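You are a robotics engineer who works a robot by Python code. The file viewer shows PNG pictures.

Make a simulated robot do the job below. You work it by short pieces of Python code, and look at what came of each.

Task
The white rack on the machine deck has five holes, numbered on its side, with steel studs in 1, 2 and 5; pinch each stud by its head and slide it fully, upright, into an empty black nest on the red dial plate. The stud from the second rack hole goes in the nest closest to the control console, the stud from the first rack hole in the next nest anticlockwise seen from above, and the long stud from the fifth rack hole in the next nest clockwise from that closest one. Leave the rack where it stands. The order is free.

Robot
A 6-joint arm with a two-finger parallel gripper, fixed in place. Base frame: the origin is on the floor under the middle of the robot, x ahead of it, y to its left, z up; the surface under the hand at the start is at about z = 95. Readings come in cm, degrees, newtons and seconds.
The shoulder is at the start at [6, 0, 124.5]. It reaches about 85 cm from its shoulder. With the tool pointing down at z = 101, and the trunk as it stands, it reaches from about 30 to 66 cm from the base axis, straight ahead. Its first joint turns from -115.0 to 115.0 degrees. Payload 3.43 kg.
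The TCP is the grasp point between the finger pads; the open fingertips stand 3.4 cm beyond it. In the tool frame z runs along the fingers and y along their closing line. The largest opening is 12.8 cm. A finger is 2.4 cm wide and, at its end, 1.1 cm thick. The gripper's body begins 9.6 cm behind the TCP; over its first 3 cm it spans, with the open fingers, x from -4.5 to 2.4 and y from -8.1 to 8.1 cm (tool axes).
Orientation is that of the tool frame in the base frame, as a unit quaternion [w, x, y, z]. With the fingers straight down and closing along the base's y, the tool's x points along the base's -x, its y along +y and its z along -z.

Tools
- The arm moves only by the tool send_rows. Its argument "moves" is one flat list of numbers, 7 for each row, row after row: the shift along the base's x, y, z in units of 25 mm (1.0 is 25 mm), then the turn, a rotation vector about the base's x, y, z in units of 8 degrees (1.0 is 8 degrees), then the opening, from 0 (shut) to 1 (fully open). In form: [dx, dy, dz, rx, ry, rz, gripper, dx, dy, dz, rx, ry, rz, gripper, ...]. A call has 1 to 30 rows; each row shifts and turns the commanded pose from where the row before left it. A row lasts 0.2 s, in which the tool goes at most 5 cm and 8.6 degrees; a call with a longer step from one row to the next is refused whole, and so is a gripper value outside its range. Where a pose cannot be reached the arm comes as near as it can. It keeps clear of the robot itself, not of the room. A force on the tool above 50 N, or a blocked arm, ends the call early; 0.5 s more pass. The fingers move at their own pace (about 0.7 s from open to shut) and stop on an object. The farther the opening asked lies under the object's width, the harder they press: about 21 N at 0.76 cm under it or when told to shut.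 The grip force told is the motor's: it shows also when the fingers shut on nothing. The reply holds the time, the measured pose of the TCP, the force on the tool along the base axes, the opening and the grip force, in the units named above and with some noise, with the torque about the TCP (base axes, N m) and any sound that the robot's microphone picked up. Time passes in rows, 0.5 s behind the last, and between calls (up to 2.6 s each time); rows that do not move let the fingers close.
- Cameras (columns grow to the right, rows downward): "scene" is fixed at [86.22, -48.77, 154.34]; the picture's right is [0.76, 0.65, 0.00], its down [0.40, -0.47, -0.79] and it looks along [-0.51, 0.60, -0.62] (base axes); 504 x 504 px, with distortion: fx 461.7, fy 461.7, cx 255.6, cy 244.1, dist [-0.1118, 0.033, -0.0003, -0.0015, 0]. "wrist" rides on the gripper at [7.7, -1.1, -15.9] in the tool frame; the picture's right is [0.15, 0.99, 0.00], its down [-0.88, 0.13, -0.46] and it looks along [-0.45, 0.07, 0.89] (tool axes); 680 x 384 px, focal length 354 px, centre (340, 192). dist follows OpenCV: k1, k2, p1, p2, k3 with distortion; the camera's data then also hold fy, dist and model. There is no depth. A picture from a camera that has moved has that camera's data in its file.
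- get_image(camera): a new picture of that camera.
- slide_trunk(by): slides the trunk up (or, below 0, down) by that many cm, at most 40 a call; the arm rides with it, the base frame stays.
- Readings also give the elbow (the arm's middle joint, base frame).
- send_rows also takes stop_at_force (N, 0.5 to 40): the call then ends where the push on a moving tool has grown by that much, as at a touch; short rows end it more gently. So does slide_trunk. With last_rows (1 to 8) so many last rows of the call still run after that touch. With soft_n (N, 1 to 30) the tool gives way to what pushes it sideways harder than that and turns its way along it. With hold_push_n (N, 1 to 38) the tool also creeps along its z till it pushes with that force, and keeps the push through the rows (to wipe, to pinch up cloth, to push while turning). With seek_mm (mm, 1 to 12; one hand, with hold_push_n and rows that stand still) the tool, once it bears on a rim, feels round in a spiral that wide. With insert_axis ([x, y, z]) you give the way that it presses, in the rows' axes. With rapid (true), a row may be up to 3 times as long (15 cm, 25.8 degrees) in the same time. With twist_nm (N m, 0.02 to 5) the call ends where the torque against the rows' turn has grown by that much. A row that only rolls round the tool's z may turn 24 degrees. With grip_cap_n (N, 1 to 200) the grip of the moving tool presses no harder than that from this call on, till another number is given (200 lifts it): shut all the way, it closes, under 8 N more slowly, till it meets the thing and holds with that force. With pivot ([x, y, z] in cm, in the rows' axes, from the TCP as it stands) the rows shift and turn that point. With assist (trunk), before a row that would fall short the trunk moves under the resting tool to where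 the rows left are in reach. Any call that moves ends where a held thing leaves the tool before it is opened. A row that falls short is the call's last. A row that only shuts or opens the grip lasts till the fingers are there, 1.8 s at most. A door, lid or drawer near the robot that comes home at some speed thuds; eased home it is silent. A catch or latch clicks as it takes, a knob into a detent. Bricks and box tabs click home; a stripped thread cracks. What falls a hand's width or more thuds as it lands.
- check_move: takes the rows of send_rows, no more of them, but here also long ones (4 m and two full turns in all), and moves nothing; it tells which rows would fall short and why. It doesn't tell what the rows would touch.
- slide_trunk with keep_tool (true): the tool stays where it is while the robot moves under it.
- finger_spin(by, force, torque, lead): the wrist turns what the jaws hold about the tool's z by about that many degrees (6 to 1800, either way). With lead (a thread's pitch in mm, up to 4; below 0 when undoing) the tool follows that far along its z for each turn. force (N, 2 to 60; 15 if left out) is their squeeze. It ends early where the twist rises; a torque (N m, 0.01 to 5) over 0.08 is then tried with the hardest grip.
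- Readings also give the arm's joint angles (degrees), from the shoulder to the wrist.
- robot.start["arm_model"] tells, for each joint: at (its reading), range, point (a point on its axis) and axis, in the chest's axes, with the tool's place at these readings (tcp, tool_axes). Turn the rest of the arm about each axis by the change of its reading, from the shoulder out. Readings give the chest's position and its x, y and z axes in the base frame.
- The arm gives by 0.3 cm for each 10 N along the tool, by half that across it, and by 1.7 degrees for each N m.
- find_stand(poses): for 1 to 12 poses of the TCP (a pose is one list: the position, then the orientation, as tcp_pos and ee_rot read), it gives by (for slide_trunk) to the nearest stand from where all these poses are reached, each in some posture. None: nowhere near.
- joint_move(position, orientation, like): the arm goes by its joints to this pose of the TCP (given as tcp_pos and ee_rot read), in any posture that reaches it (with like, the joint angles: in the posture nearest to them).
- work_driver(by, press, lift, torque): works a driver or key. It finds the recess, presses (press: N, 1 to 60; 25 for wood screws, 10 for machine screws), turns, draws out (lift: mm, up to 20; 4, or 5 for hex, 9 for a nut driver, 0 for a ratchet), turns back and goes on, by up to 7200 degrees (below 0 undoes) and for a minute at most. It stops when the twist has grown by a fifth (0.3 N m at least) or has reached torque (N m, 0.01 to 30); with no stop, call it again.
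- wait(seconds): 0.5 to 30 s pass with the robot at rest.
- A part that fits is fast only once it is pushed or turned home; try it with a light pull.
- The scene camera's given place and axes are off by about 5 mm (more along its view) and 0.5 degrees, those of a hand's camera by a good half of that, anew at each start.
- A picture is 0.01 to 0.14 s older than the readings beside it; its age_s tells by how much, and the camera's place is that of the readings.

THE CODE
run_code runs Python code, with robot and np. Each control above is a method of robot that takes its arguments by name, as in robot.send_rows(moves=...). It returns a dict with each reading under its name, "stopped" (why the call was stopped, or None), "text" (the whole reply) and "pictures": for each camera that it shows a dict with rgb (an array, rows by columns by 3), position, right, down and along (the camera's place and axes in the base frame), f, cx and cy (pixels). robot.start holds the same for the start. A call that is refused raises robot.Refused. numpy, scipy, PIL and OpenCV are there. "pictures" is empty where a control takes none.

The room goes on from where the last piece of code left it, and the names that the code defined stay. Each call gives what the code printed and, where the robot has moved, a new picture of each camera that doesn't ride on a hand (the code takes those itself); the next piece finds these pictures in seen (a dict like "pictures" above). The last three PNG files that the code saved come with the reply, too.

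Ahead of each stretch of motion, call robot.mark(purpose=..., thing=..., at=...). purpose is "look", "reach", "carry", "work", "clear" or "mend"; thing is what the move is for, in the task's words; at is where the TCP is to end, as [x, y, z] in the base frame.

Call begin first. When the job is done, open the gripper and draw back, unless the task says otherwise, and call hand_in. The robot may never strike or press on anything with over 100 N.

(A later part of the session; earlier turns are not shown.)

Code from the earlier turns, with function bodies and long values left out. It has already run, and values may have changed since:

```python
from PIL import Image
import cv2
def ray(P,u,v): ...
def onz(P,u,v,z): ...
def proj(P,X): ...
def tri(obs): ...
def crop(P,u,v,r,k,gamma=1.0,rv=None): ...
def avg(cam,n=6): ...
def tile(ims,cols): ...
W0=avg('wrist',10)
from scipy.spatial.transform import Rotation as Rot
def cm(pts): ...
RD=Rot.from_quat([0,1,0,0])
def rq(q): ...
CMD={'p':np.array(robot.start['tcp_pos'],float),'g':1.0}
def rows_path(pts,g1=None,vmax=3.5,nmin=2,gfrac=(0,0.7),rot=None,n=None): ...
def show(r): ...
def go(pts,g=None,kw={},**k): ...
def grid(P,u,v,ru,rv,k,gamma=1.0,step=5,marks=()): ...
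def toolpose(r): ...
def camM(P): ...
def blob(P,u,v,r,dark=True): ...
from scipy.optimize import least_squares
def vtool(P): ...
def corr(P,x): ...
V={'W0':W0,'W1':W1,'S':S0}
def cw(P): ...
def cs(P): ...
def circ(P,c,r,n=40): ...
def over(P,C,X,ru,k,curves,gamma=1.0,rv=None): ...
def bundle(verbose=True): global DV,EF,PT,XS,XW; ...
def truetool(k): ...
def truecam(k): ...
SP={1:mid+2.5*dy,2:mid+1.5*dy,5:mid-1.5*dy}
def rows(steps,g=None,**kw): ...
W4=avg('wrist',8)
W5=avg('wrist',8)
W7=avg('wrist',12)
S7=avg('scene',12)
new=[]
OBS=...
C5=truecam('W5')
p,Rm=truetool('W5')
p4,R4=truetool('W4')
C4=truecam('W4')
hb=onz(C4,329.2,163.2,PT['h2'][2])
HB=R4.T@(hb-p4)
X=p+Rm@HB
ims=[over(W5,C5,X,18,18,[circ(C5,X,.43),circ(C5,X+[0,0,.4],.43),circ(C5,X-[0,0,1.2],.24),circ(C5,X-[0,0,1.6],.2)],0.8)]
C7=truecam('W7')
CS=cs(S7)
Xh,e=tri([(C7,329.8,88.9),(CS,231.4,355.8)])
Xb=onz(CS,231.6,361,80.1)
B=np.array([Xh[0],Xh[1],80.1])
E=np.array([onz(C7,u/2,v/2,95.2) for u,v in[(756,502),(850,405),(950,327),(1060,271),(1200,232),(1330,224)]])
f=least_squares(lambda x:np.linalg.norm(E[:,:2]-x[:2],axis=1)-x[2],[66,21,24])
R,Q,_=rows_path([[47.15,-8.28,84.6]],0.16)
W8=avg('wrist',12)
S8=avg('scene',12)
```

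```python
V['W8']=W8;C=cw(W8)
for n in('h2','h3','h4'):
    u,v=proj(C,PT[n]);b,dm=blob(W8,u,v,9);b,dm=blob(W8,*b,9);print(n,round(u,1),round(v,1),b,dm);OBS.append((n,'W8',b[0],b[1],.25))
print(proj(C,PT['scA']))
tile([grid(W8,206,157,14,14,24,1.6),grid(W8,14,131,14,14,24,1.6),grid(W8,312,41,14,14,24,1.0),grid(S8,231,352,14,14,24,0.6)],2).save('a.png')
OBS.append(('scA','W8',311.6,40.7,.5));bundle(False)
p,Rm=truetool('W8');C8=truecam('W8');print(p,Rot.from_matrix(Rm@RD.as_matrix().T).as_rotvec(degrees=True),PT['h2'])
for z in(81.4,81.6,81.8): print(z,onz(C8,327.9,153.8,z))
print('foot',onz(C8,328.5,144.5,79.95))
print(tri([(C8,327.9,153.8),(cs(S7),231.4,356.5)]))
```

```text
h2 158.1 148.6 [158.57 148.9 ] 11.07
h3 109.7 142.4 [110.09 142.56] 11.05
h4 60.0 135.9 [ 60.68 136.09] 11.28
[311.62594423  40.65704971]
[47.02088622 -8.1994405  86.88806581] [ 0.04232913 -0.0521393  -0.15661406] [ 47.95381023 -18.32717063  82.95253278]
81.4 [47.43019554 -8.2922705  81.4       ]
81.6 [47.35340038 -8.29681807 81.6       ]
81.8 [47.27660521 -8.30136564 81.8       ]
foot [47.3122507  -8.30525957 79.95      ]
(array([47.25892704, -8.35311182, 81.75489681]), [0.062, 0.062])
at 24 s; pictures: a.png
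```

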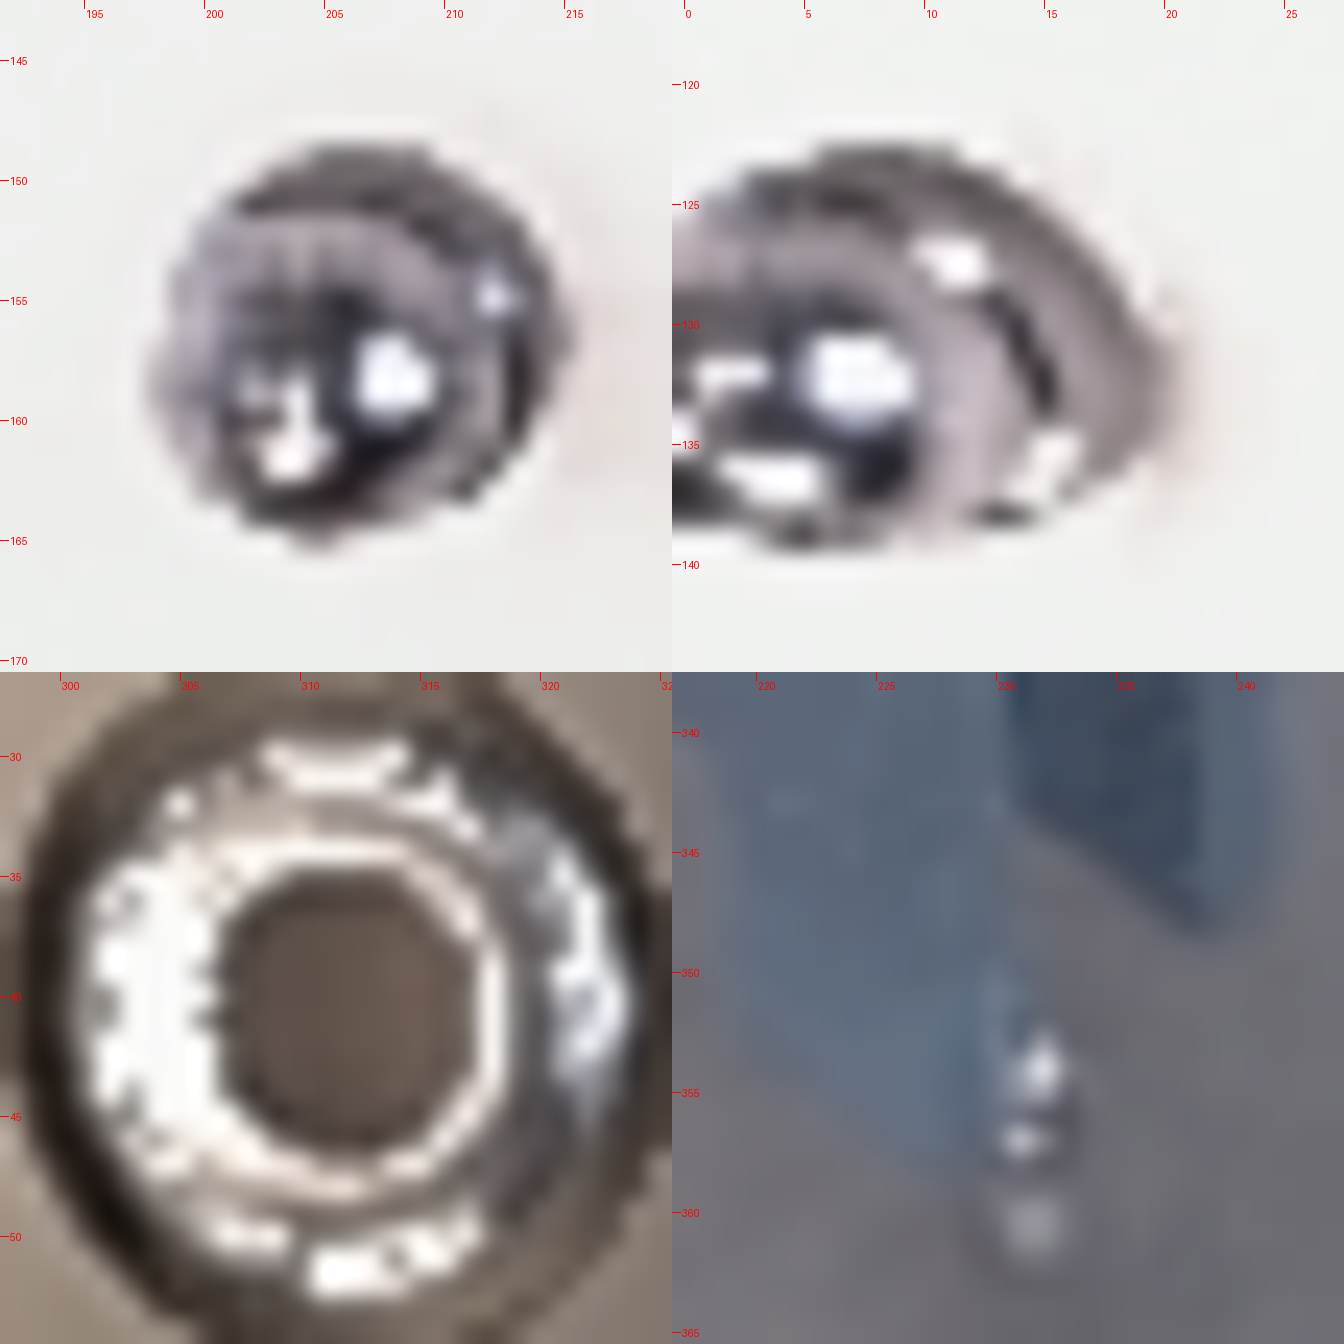

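```python
CMD['p']=p.copy()
r=go([[47.3,-8.3,86.0],[47.3,-8.3,84.66]],vmax=0.6)
W9=avg('wrist',12);S9=avg('scene',12);V['W9']=W9;C=cw(W9)
for n in('h2','h3','h4'):
    u,v=proj(C,PT[n]);b,dm=blob(W9,u,v,10);b,dm=blob(W9,*b,10);print(n,round(u,1),round(v,1),b,dm);OBS.append((n,'W9',b[0],b[1],.25))
bundle(False);p,Rm=truetool('W9');print(p,Rot.from_matrix(Rm@RD.as_matrix().T).as_rotvec(degrees=True))
C9=truecam('W9');X=p+Rm@[0,0,3.06]
over(W9,C9,X,36,20,[circ(C9,X,.46),circ(C9,X-[0,0,1.6],.25)],0.7,26).save('a.png')
```

```text
{'stopped': None, 'clock': 25.0, 'tcp_pos': [47.48, -8.29, 84.73], 'ee_rot': [0.0, 0.001, 1.0, 0.001], 'contact_force': [0.7, 0.3, 0.7], 'ft_torque': [0.01, 0.01, 0.0], 'width': 1.99, 'grip_force': 0.2, 'joint angles': [11.4, 59.7, 0.0, 98.0, 0.2, 22.3, -11.5], 'chest position': [0.05, 0.05, 124.53]}
h2 144.0 157.8 [143.87 158.16] 12.03
h3 90.0 150.8 [ 89.97 151.33] 12.28
h4 34.5 143.6 [ 34.95 144.24] 12.33
[47.3383433  -8.45053489 84.66127842] [ 0.00497427  0.05241286 -0.0838917 ]
at 25 s; pictures: scene, a.png
```

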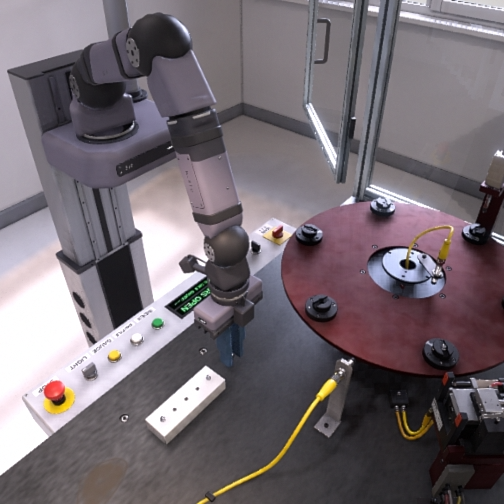

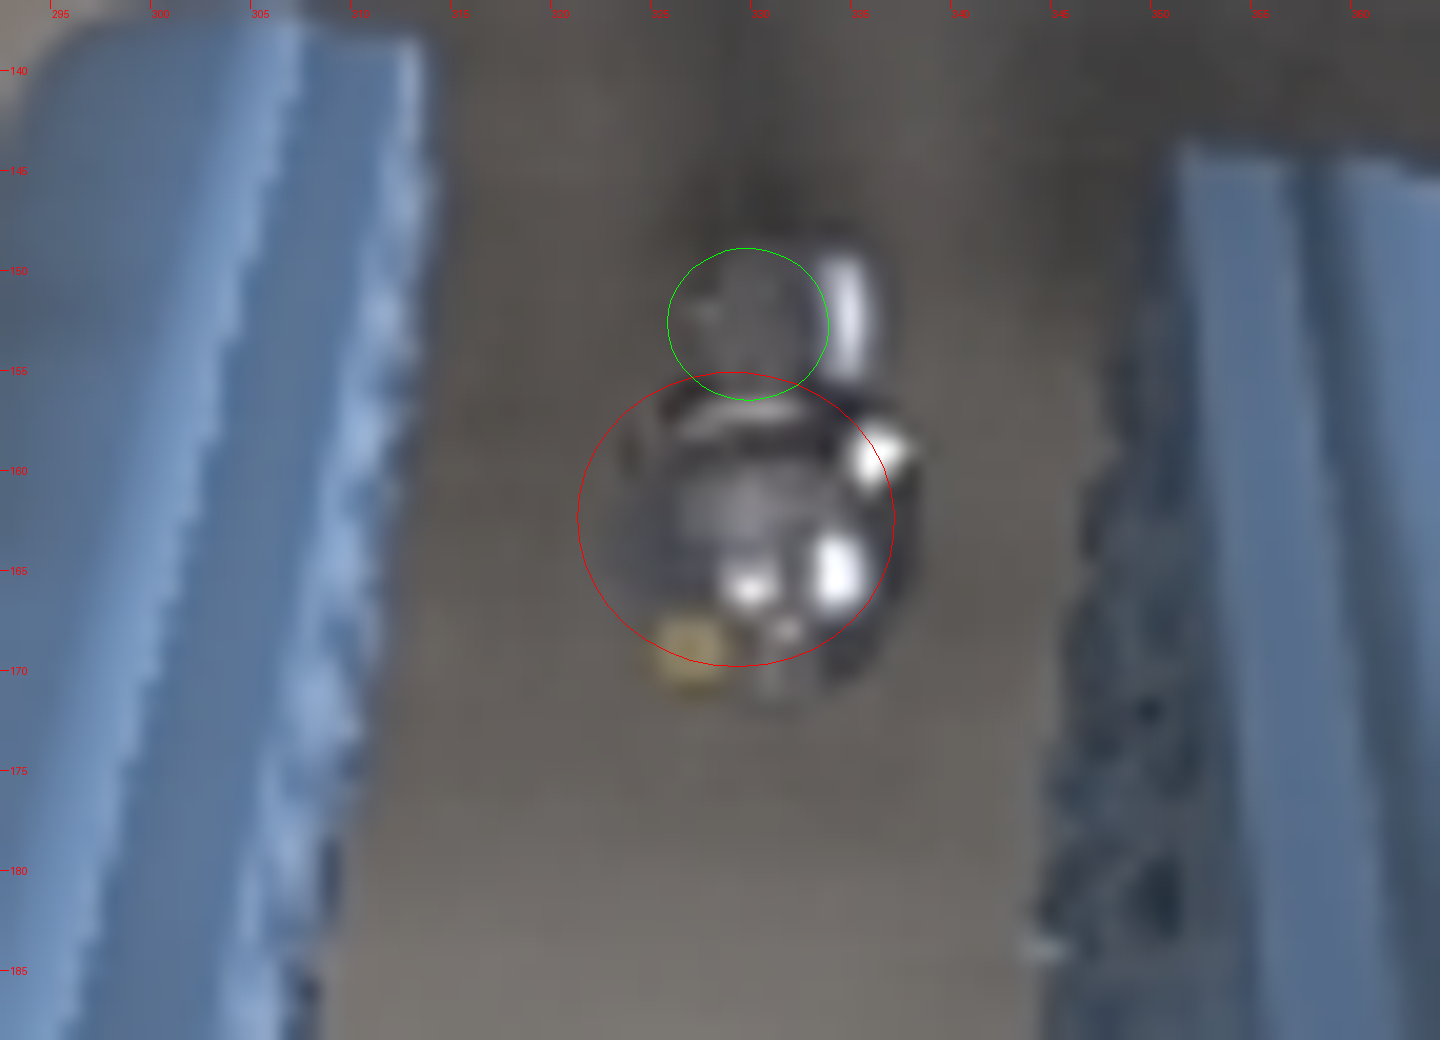

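```python
CMD['p']=p.copy()
r=rows([(0,0.08,0)])
Wt=avg('wrist',8)
def shift(A,B,box):
    u0,v0,u1,v1=box;a=A['rgb'][v0:v1,u0:u1].astype(np.float32).mean(2);b=B['rgb'][v0:v1,u0:u1].astype(np.float32).mean(2)
    M=np.eye(2,3,dtype=np.float32);cc,M=cv2.findTransformECC(a,b,M,cv2.MOTION_TRANSLATION,(3,100,1e-5),None,3);return M[:,2].round(2),round(cc,3)
sh=shift(W9,Wt,(318,144,343,176));print(sh)
over(Wt,C9,X,36,20,[circ(C9,X,.46),circ(C9,X-[0,0,1.6],.25)],0.7,26).save('a.png')
if -2.4<sh[0][0]<-0.6:
    r=rows([(0,0,0,0.0)])
    W10=avg('wrist',12)
    over(W10,C9,X,36,20,[circ(C9,X,.46),circ(C9,X-[0,0,1.6],.25)],0.7,26).save('b.png')
```

```text
{'stopped': None, 'clock': 25.5, 'tcp_pos': [47.25, -8.19, 84.71], 'ee_rot': [0.0, 0.001, 1.0, 0.001], 'contact_force': [0.1, -0.9, -0.7], 'ft_torque': [0.04, -0.01, 0.03], 'width': 1.99, 'grip_force': 0.1, 'joint angles': [11.3, 59.7, 0.0, 97.9, 0.2, 22.3, -11.3], 'chest position': [0.05, 0.05, 124.53]}
(array([-0.78, -1.  ], dtype=float32), 0.841)
{'stopped': None, 'clock': 26.1, 'tcp_pos': [47.25, -8.18, 84.7], 'ee_rot': [0.0, 0.001, 1.0, 0.001], 'contact_force': [0.6, -0.5, 0.3], 'ft_torque': [0.02, 0.0, 0.0], 'width': 0.77, 'grip_force': 20.8, 'joint angles': [11.2, 59.7, 0.0, 97.9, 0.2, 22.3, -11.3], 'chest position': [0.05, 0.05, 124.53]}
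at 26 s; pictures: scene, a.png, b.png
```

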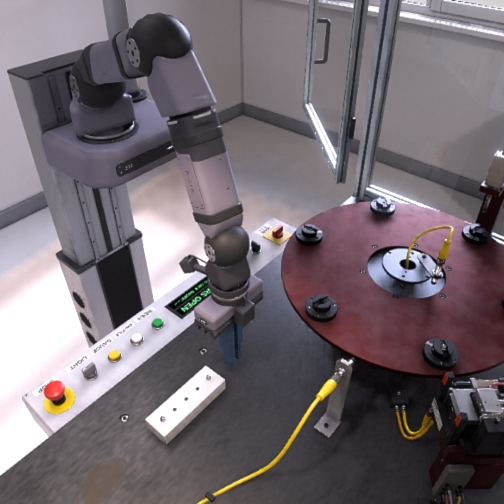

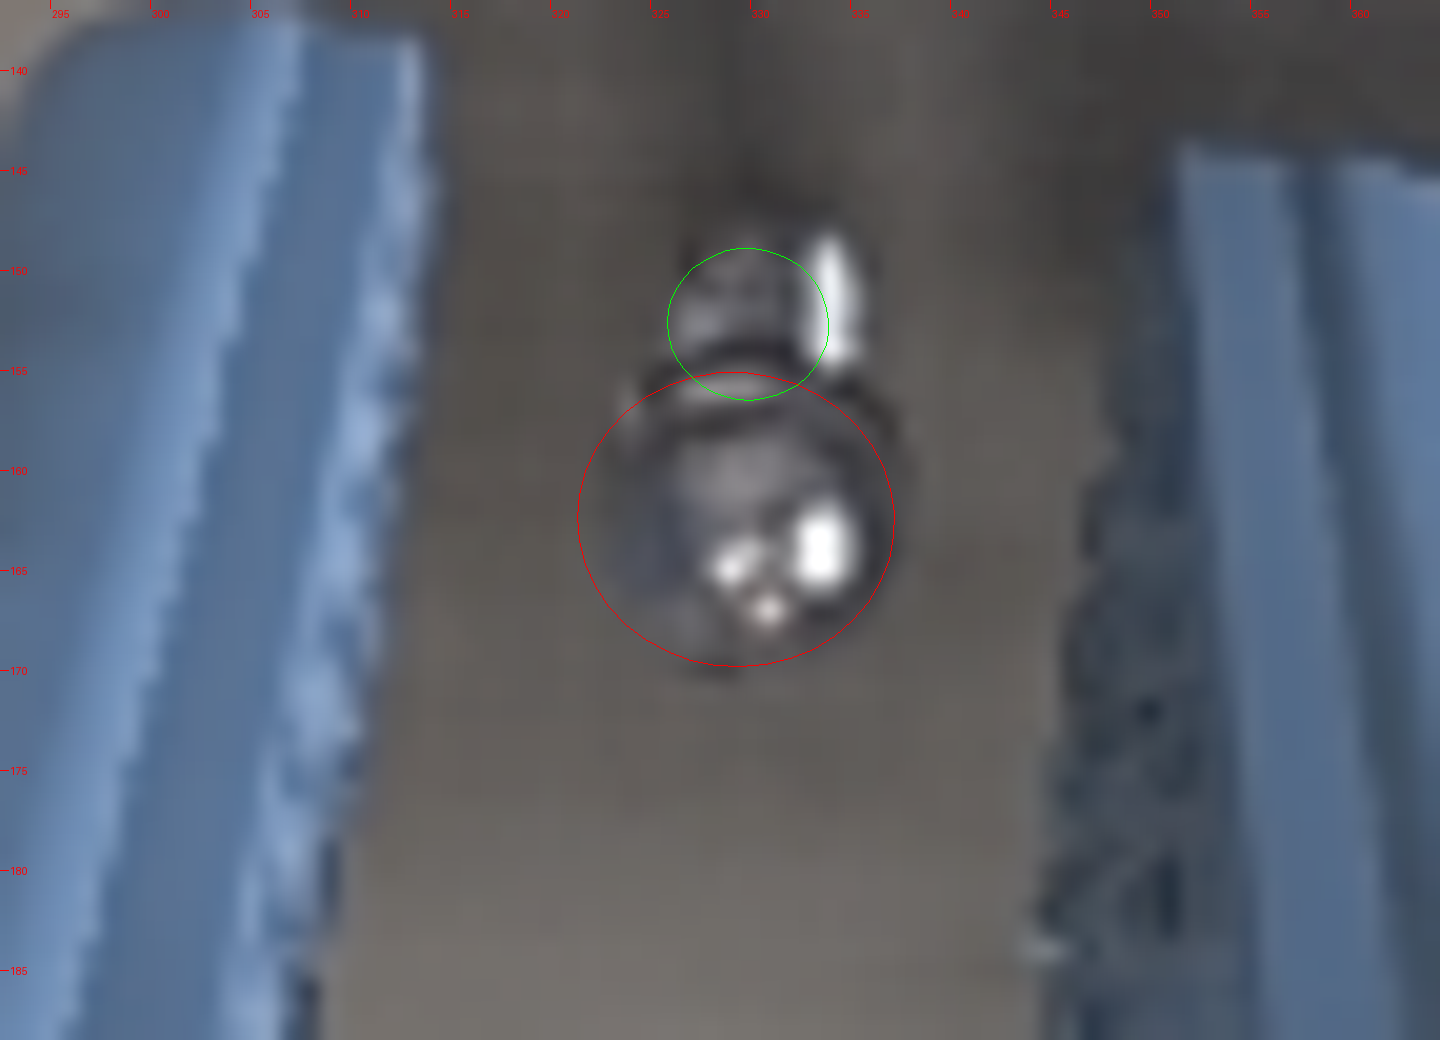

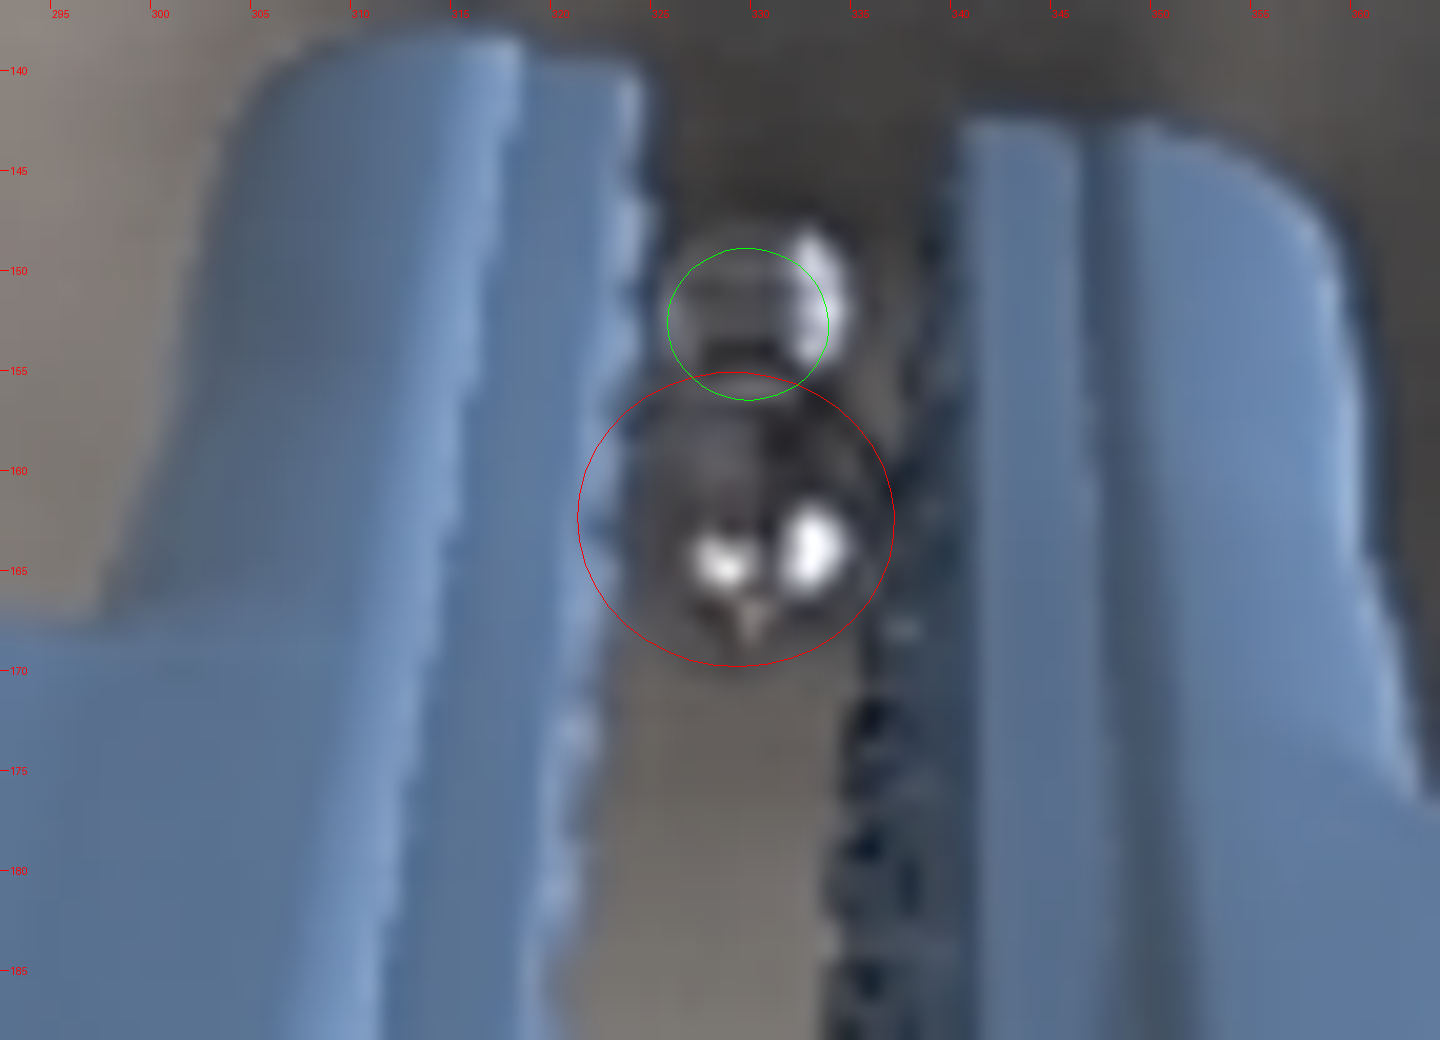

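```python
tgt=[46.1,17.68,105.6];ctl=[[47.3,-8.4,106],[46.8,-5,110],tgt]
robot.mark(purpose='carry',thing='stud from the second rack hole',at=[46.1,17.68,101])
R,Q,_=rows_path(ctl,vmax=2.5);print(Q.round(1)[::2],robot.check_move(moves=R)['text'])
r=go(ctl,vmax=2.5)
W11=avg('wrist',16);S11=avg('scene',12);print(vtool(W11)[0],Rot.from_matrix(vtool(W11)[1]@RD.as_matrix().T).as_rotvec(degrees=True))
Image.fromarray(W11['rgb']).resize((1360,768),Image.LANCZOS).save('w.png')
grid(W11,331,136,50,45,13,0.6).save('a.png')
grid(S11,309,222,26,26,20,0.7).save('b.png')
```

```text
[[ 47.3  -8.4  84.7]
 [ 47.3  -8.4  85.3]
 [ 47.3  -8.4  87.2]
 [ 47.3  -8.3  90.1]
 [ 47.3  -8.   93.8]
 [ 47.2  -7.4  98. ]
 [ 47.1  -5.8 102.4]
 [ 46.9  -2.5 105.7]
 [ 46.7   2.1 107.1]
 [ 46.5   6.6 107.1]
 [ 46.3  10.5 106.8]
 [ 46.2  13.8 106.3]
 [ 46.1  16.2 105.9]
 [ 46.1  17.5 105.6]] every row is in reach
{'stopped': None, 'clock': 31.8, 'tcp_pos': [45.99, 17.9, 105.57], 'ee_rot': [0.0, 0.001, 1.0, 0.0], 'contact_force': [-0.4, -0.7, -0.6], 'ft_torque': [0.0, 0.02, -0.01], 'width': 0.77, 'grip_force': 21.0, 'joint angles': [-24.2, 31.9, 0.0, 98.9, 0.1, 49.2, 24.2], 'chest position': [0.05, 0.06, 124.53]}
[ 46.02177298  17.8409255  105.64132269] [ 0.08029782 -0.07262145 -0.08433483]
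at 32 s; pictures: scene, w.png, a.png, b.png
```

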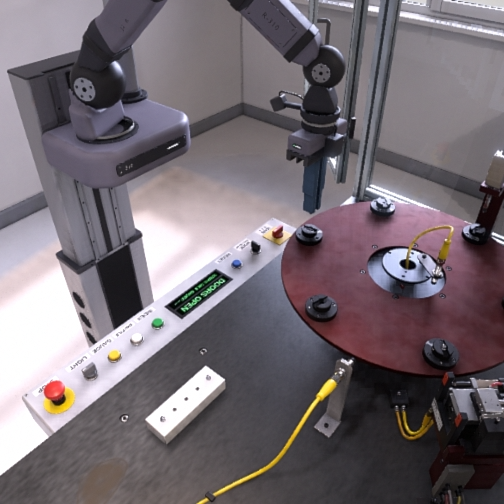

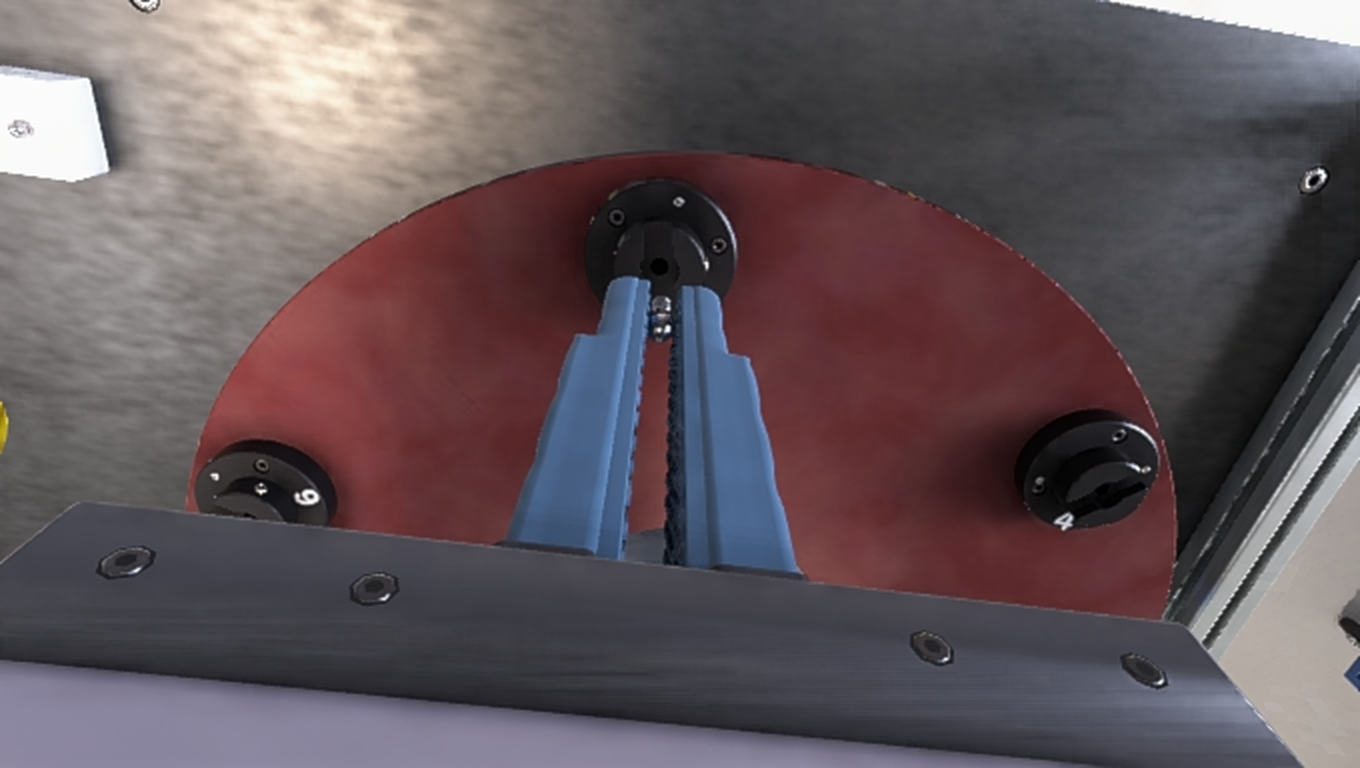

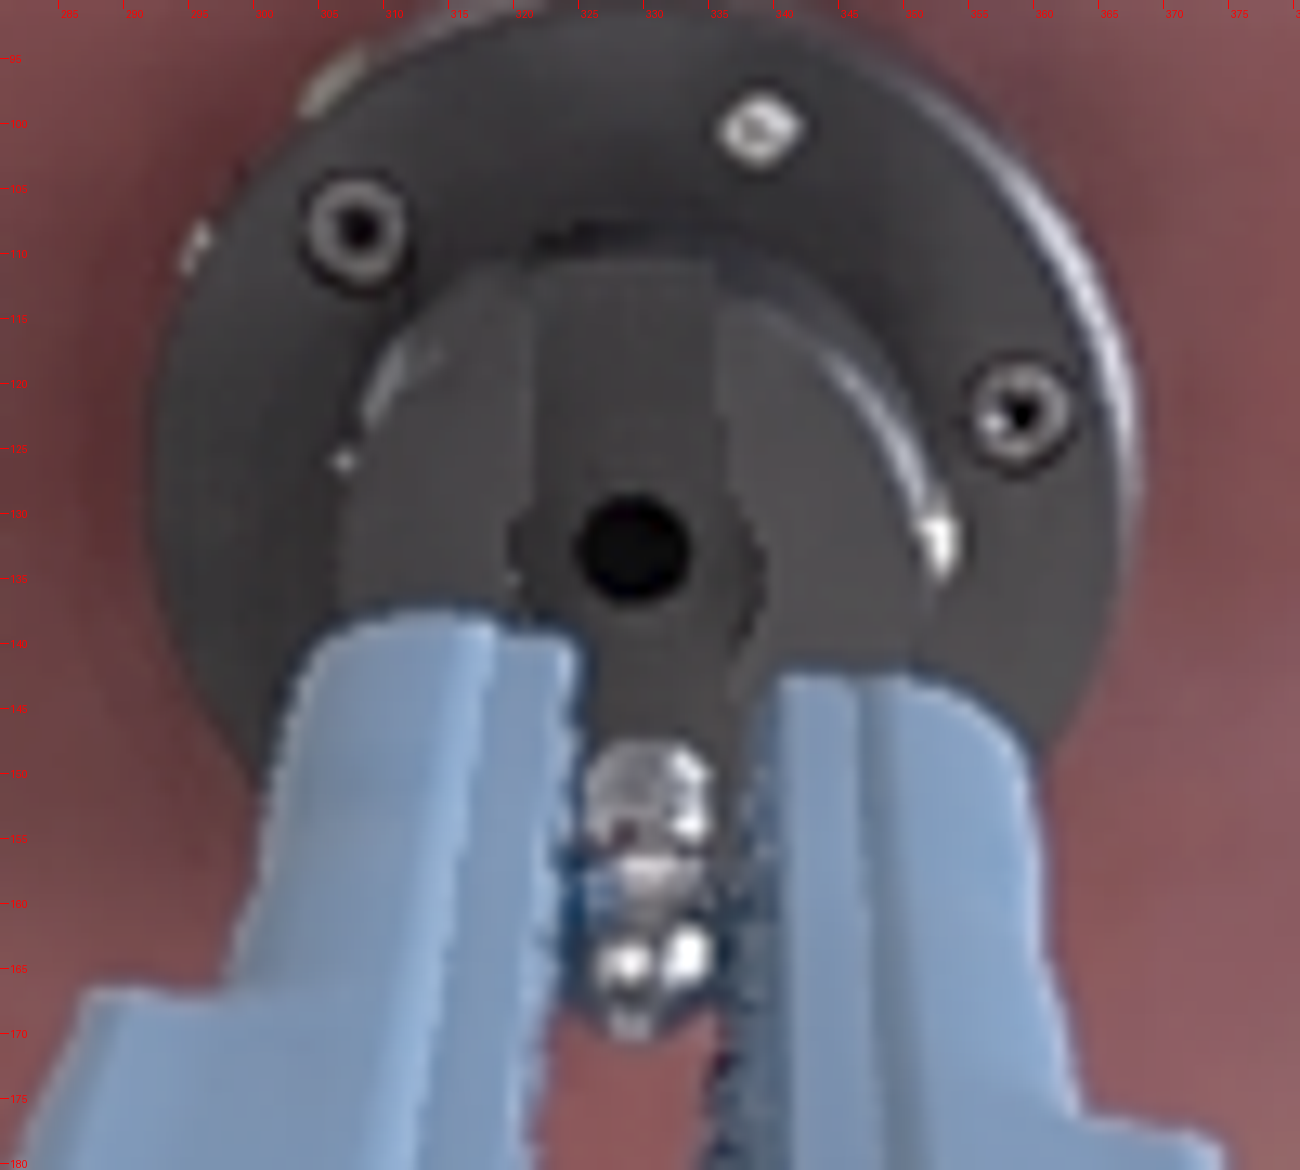

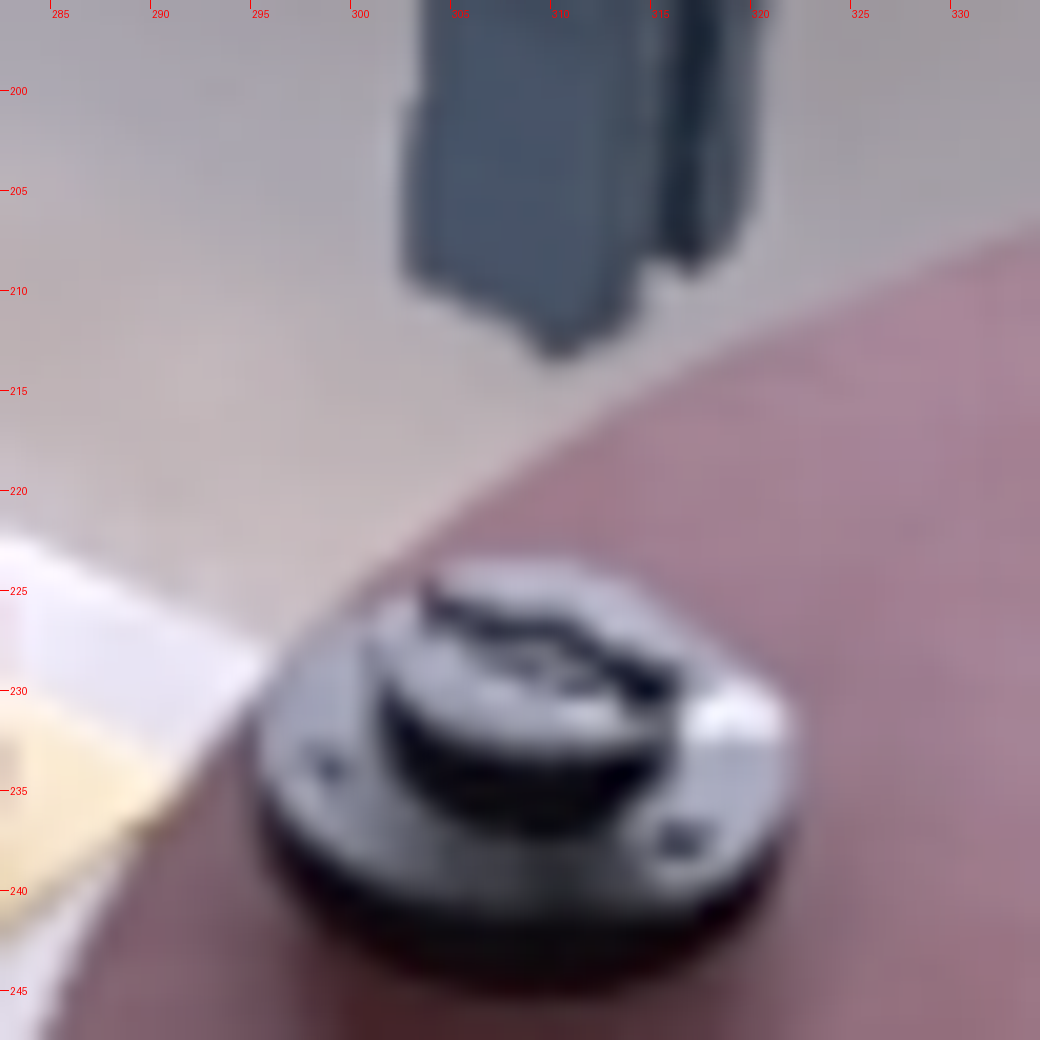

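```python
V['W11']=W11
print(blob(W11,329.3,132.6,7),blob(W11,339,100.3,6,False),blob(W11,308,108,2),blob(W11,359,122,2))
hb=blob(W11,329.3,132.6,7)[0]
OBS+=[('n5','W11',hb[0],hb[1],.2),('n5p','W11',338.95,100.3,.3),('n5a','W11',308.1,108.2,.3),('n5c','W11',359.0,122.2,.3),('n5c','W0',342.0,100.7,.4)]
tile([grid(W11,553,243,20,20,16,0.45),grid(W11,125,240,20,20,16,0.5),grid(W11,330,158,16,16,20,0.8),grid(W11,657,89,16,16,20,0.8)],2).save('a.png')
bundle()
p,Rm=truetool('W11');C=truecam('W11');print(p,Rot.from_matrix(Rm@RD.as_matrix().T).as_rotvec(degrees=True))
def intool(P,u,v,zt):
    p_,R_=vtool(P);o,d=ray(cw(P),u,v);o=R_.T@(o-p_);d=R_.T@d;return o+d*(zt-o[2])/d[2]
TIP=intool(W11,330.3,151.9,4.71);print('tip in tool',TIP,'world',p+Rm@TIP,'hole',PT['n5'],onz(C,*hb,PT['n5'][2]))
```

```text
(array([328.19, 132.89]), np.float64(9.81)) (array([339.04, 100.43]), np.float64(5.03)) (array([308.21, 108.19]), np.float64(3.88)) (array([359.04, 122.17]), np.float64(3.49))
wrist [ 0.532 -0.005 -0.107 -0.021  0.137  0.095] [0.047 0.063 0.073 0.17  0.123 0.091]
scene [ 0.346 -0.01  -0.05  -0.335  0.385 -0.104] e 0.091 cost 17.8
c1 [ 50.399 -13.657  82.959] [0.066 0.046 0.112]
c2 [ 50.415 -28.567  82.955] [0.071 0.067 0.112]
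c3 [ 45.498 -28.541  82.954] [0.06  0.066 0.112]
c4 [ 45.425 -13.694  82.957] [0.055 0.046 0.112]
h2 [ 47.955 -18.335  82.954] [0.053 0.036 0.111]
h3 [ 47.961 -21.11   82.957] [0.054 0.04  0.111]
h4 [ 47.969 -23.908  82.949] [0.055 0.047 0.112]
n5 [46.076 17.652 97.097] [0.066 0.047 0.124]
n5a [44.75  15.978 96.159] [0.062 0.047 0.117]
n5b [48.278 17.422 96.098] [0.071 0.063 0.128]
n5c [45.199 19.775 96.335] [0.195 0.077 0.704]
n5p [43.858 18.103 96.259] [0.063 0.05  0.123]
n6 [59.683  1.71  97.15 ] [0.119 0.078 0.158]
scA [ 40.991 -10.137  80.108] [0.05  0.039 0.114]
scB [ 40.973 -30.055  80.064] [0.065 0.075 0.163]
[]
[ 46.06124669  17.84846239 105.65697465] [ 0.08635265 -0.12141328 -0.08422477]
tip in tool [0.03915537 0.01784938 4.71      ] world [ 46.03210365  17.87346063 100.94693457] hole [46.07615292 17.65204162 97.09749042] [46.07460089 17.64654696 97.09749042]
at 32 s; pictures: a.png
```

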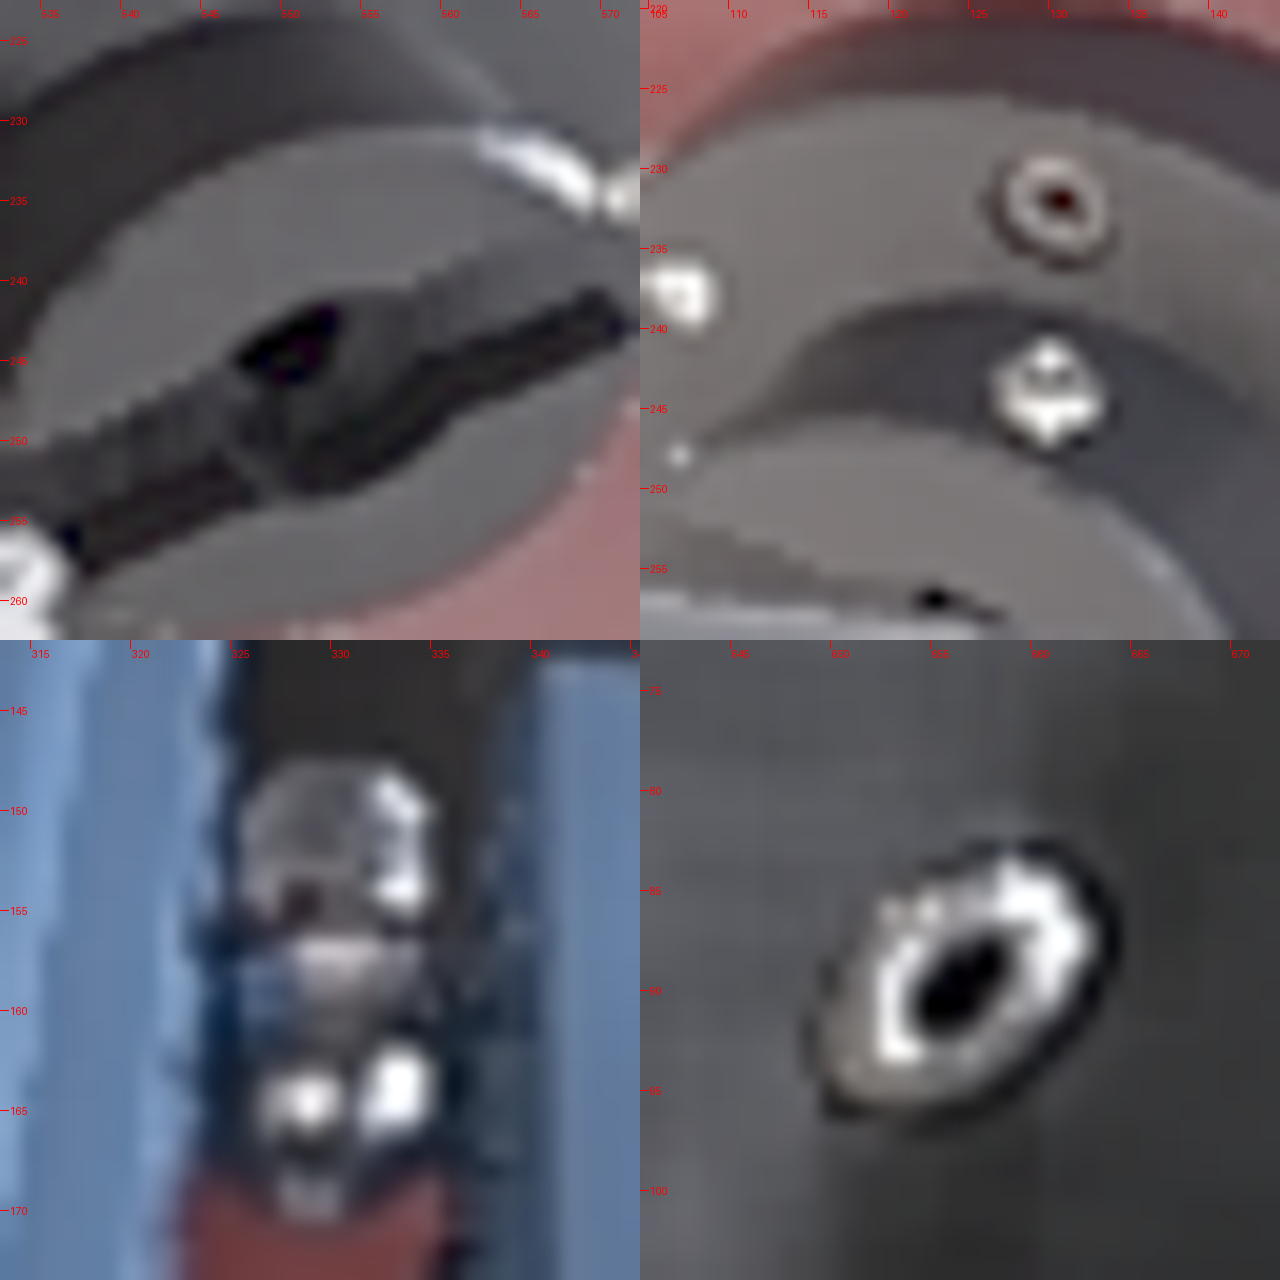

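```python
def disc(P,u,v,r,dark=True,it=3):
    G=P['rgb'].astype(float).mean(2);G=G if dark else 255-G
    for _ in range(it):
        u0,v0=int(round(u)),int(round(v));n=int(r+4);g=G[v0-n:v0+n+1,u0-n:u0+n+1];yy,xx=np.mgrid[v0-n:v0+n+1,u0-n:u0+n+1]
        d=np.hypot(xx-u,yy-v);bg=np.median(g[(d>r+1)&(d<r+2.5)]);fg=np.median(g[d<max(r-1.2,1.0)])
        wt=np.clip((bg-g)/(bg-fg),0,1)*(d<r+1.3);wt[wt<0.15]=0
        u,v=(wt*xx).sum()/wt.sum(),(wt*yy).sum()/wt.sum()
    return np.array([u,v]).round(2),round(2*np.sqrt(wt.sum()/np.pi),2)
hb,dm=disc(W11,329.3,132.6,4.4);print(hb,dm,disc(W0,322.6,107.1,2.8))
h0=disc(W0,322.6,107.1,2.8)[0]
OBS=[o for o in OBS if o[:2] not in(('n5','W11'),('n5','W0'))]+[('n5','W11',hb[0],hb[1],.15),('n5','W0',h0[0],h0[1],.25),('n6a','W11',130.8,232,.3),('n6a','W7',421.0,249.8,.3),('n6p','W11',107.2,237.7,.4),('n6p','W7',397.9,254.6,.4)]
bundle(False);p,Rm=truetool('W11');C=truecam('W11');print(PT['n5'],PT['n6'])
TIP=intool(W11,330.3,151.9,4.71);d=PT['n5']-(p+Rm@TIP);print(d)
CMD['p']=p.copy()
r=go([p+[d[0],d[1],-2],p+d+[0,0,0.4]],vmax=0.9)
W12=avg('wrist',16);print(vtool(W12)[0],Rot.from_matrix(vtool(W12)[1]@RD.as_matrix().T).as_rotvec(degrees=True))
grid(W12,331,142,50,45,13,0.6).save('a.png')
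```

```text
[329.08 132.89] 8.94 (array([322.28, 107.11]), np.float64(6.01))
[46.08488533 17.67617565 97.06363763] [59.6902895   1.71357042 97.13420203]
[ 0.05108041 -0.16974258 -3.89328354]
{'stopped': None, 'clock': 33.3, 'tcp_pos': [46.11, 17.79, 102.02], 'ee_rot': [0.0, 0.001, 1.0, 0.0], 'contact_force': [0.1, 1.2, -0.7], 'ft_torque': [0.0, 0.01, 0.02], 'width': 0.77, 'grip_force': 21.0, 'joint angles': [-23.8, 36.0, 0.0, 99.8, 0.1, 44.2, 23.8], 'chest position': [0.07, 0.05, 124.53]}
[ 46.04739644  17.72628558 102.26779664] [ 0.00742313  0.01745199 -0.11739827]
at 33 s; pictures: scene, a.png
```

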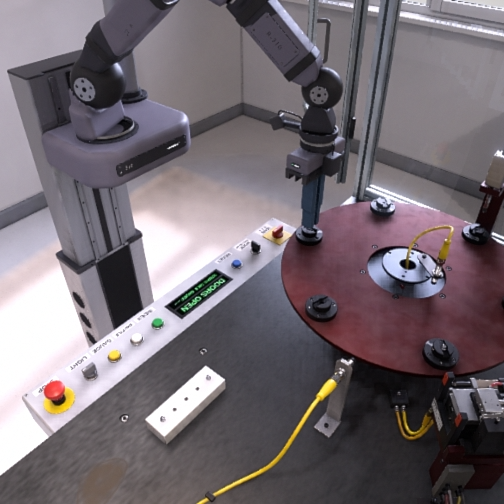

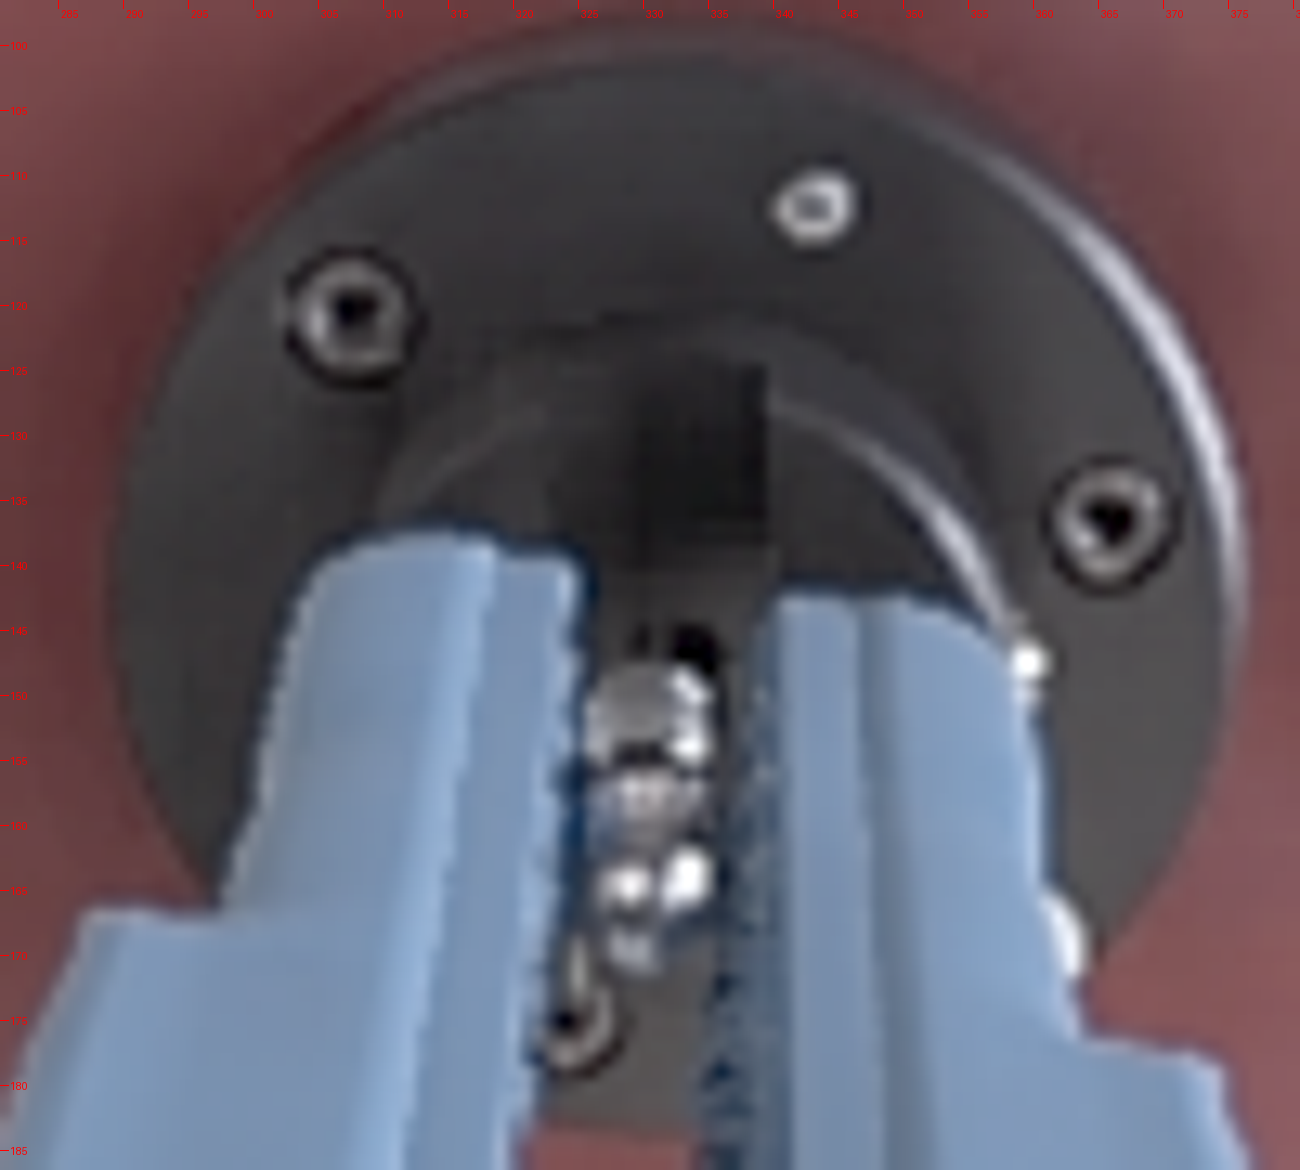

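```python
V['W12']=W12
a=disc(W12,307.7,120.3,1.9)[0];c=disc(W12,365.7,136.6,1.9)[0];pp_=(343.1,112.4);print(a,c)
OBS+=[('n5a','W12',*a,.25),('n5c','W12',*c,.25),('n5p','W12',*pp_,.25),('n5b','W12',324.0,175.0,.5)]
bundle(False);p,Rm=truetool('W12');C=truecam('W12');print(p,PT['n5'],PT['n5c'])
d=PT['n5']-(p+Rm@TIP);print('to hole',d)
X=PT['n5'];T=p+Rm@TIP
over(W12,C,X,18,36,[circ(C,X,.325),circ(C,T,.3)],0.5).save('a.png')
```

```text
[308.04 120.68] [366.03 136.4 ]
[ 46.11026302  17.62008285 102.25306961] [46.06285008 17.71236272 97.0493164 ] [45.25601896 19.82870664 96.00332232]
to hole [-0.01128608  0.0831538  -0.49370709]
at 33 s; pictures: a.png
```

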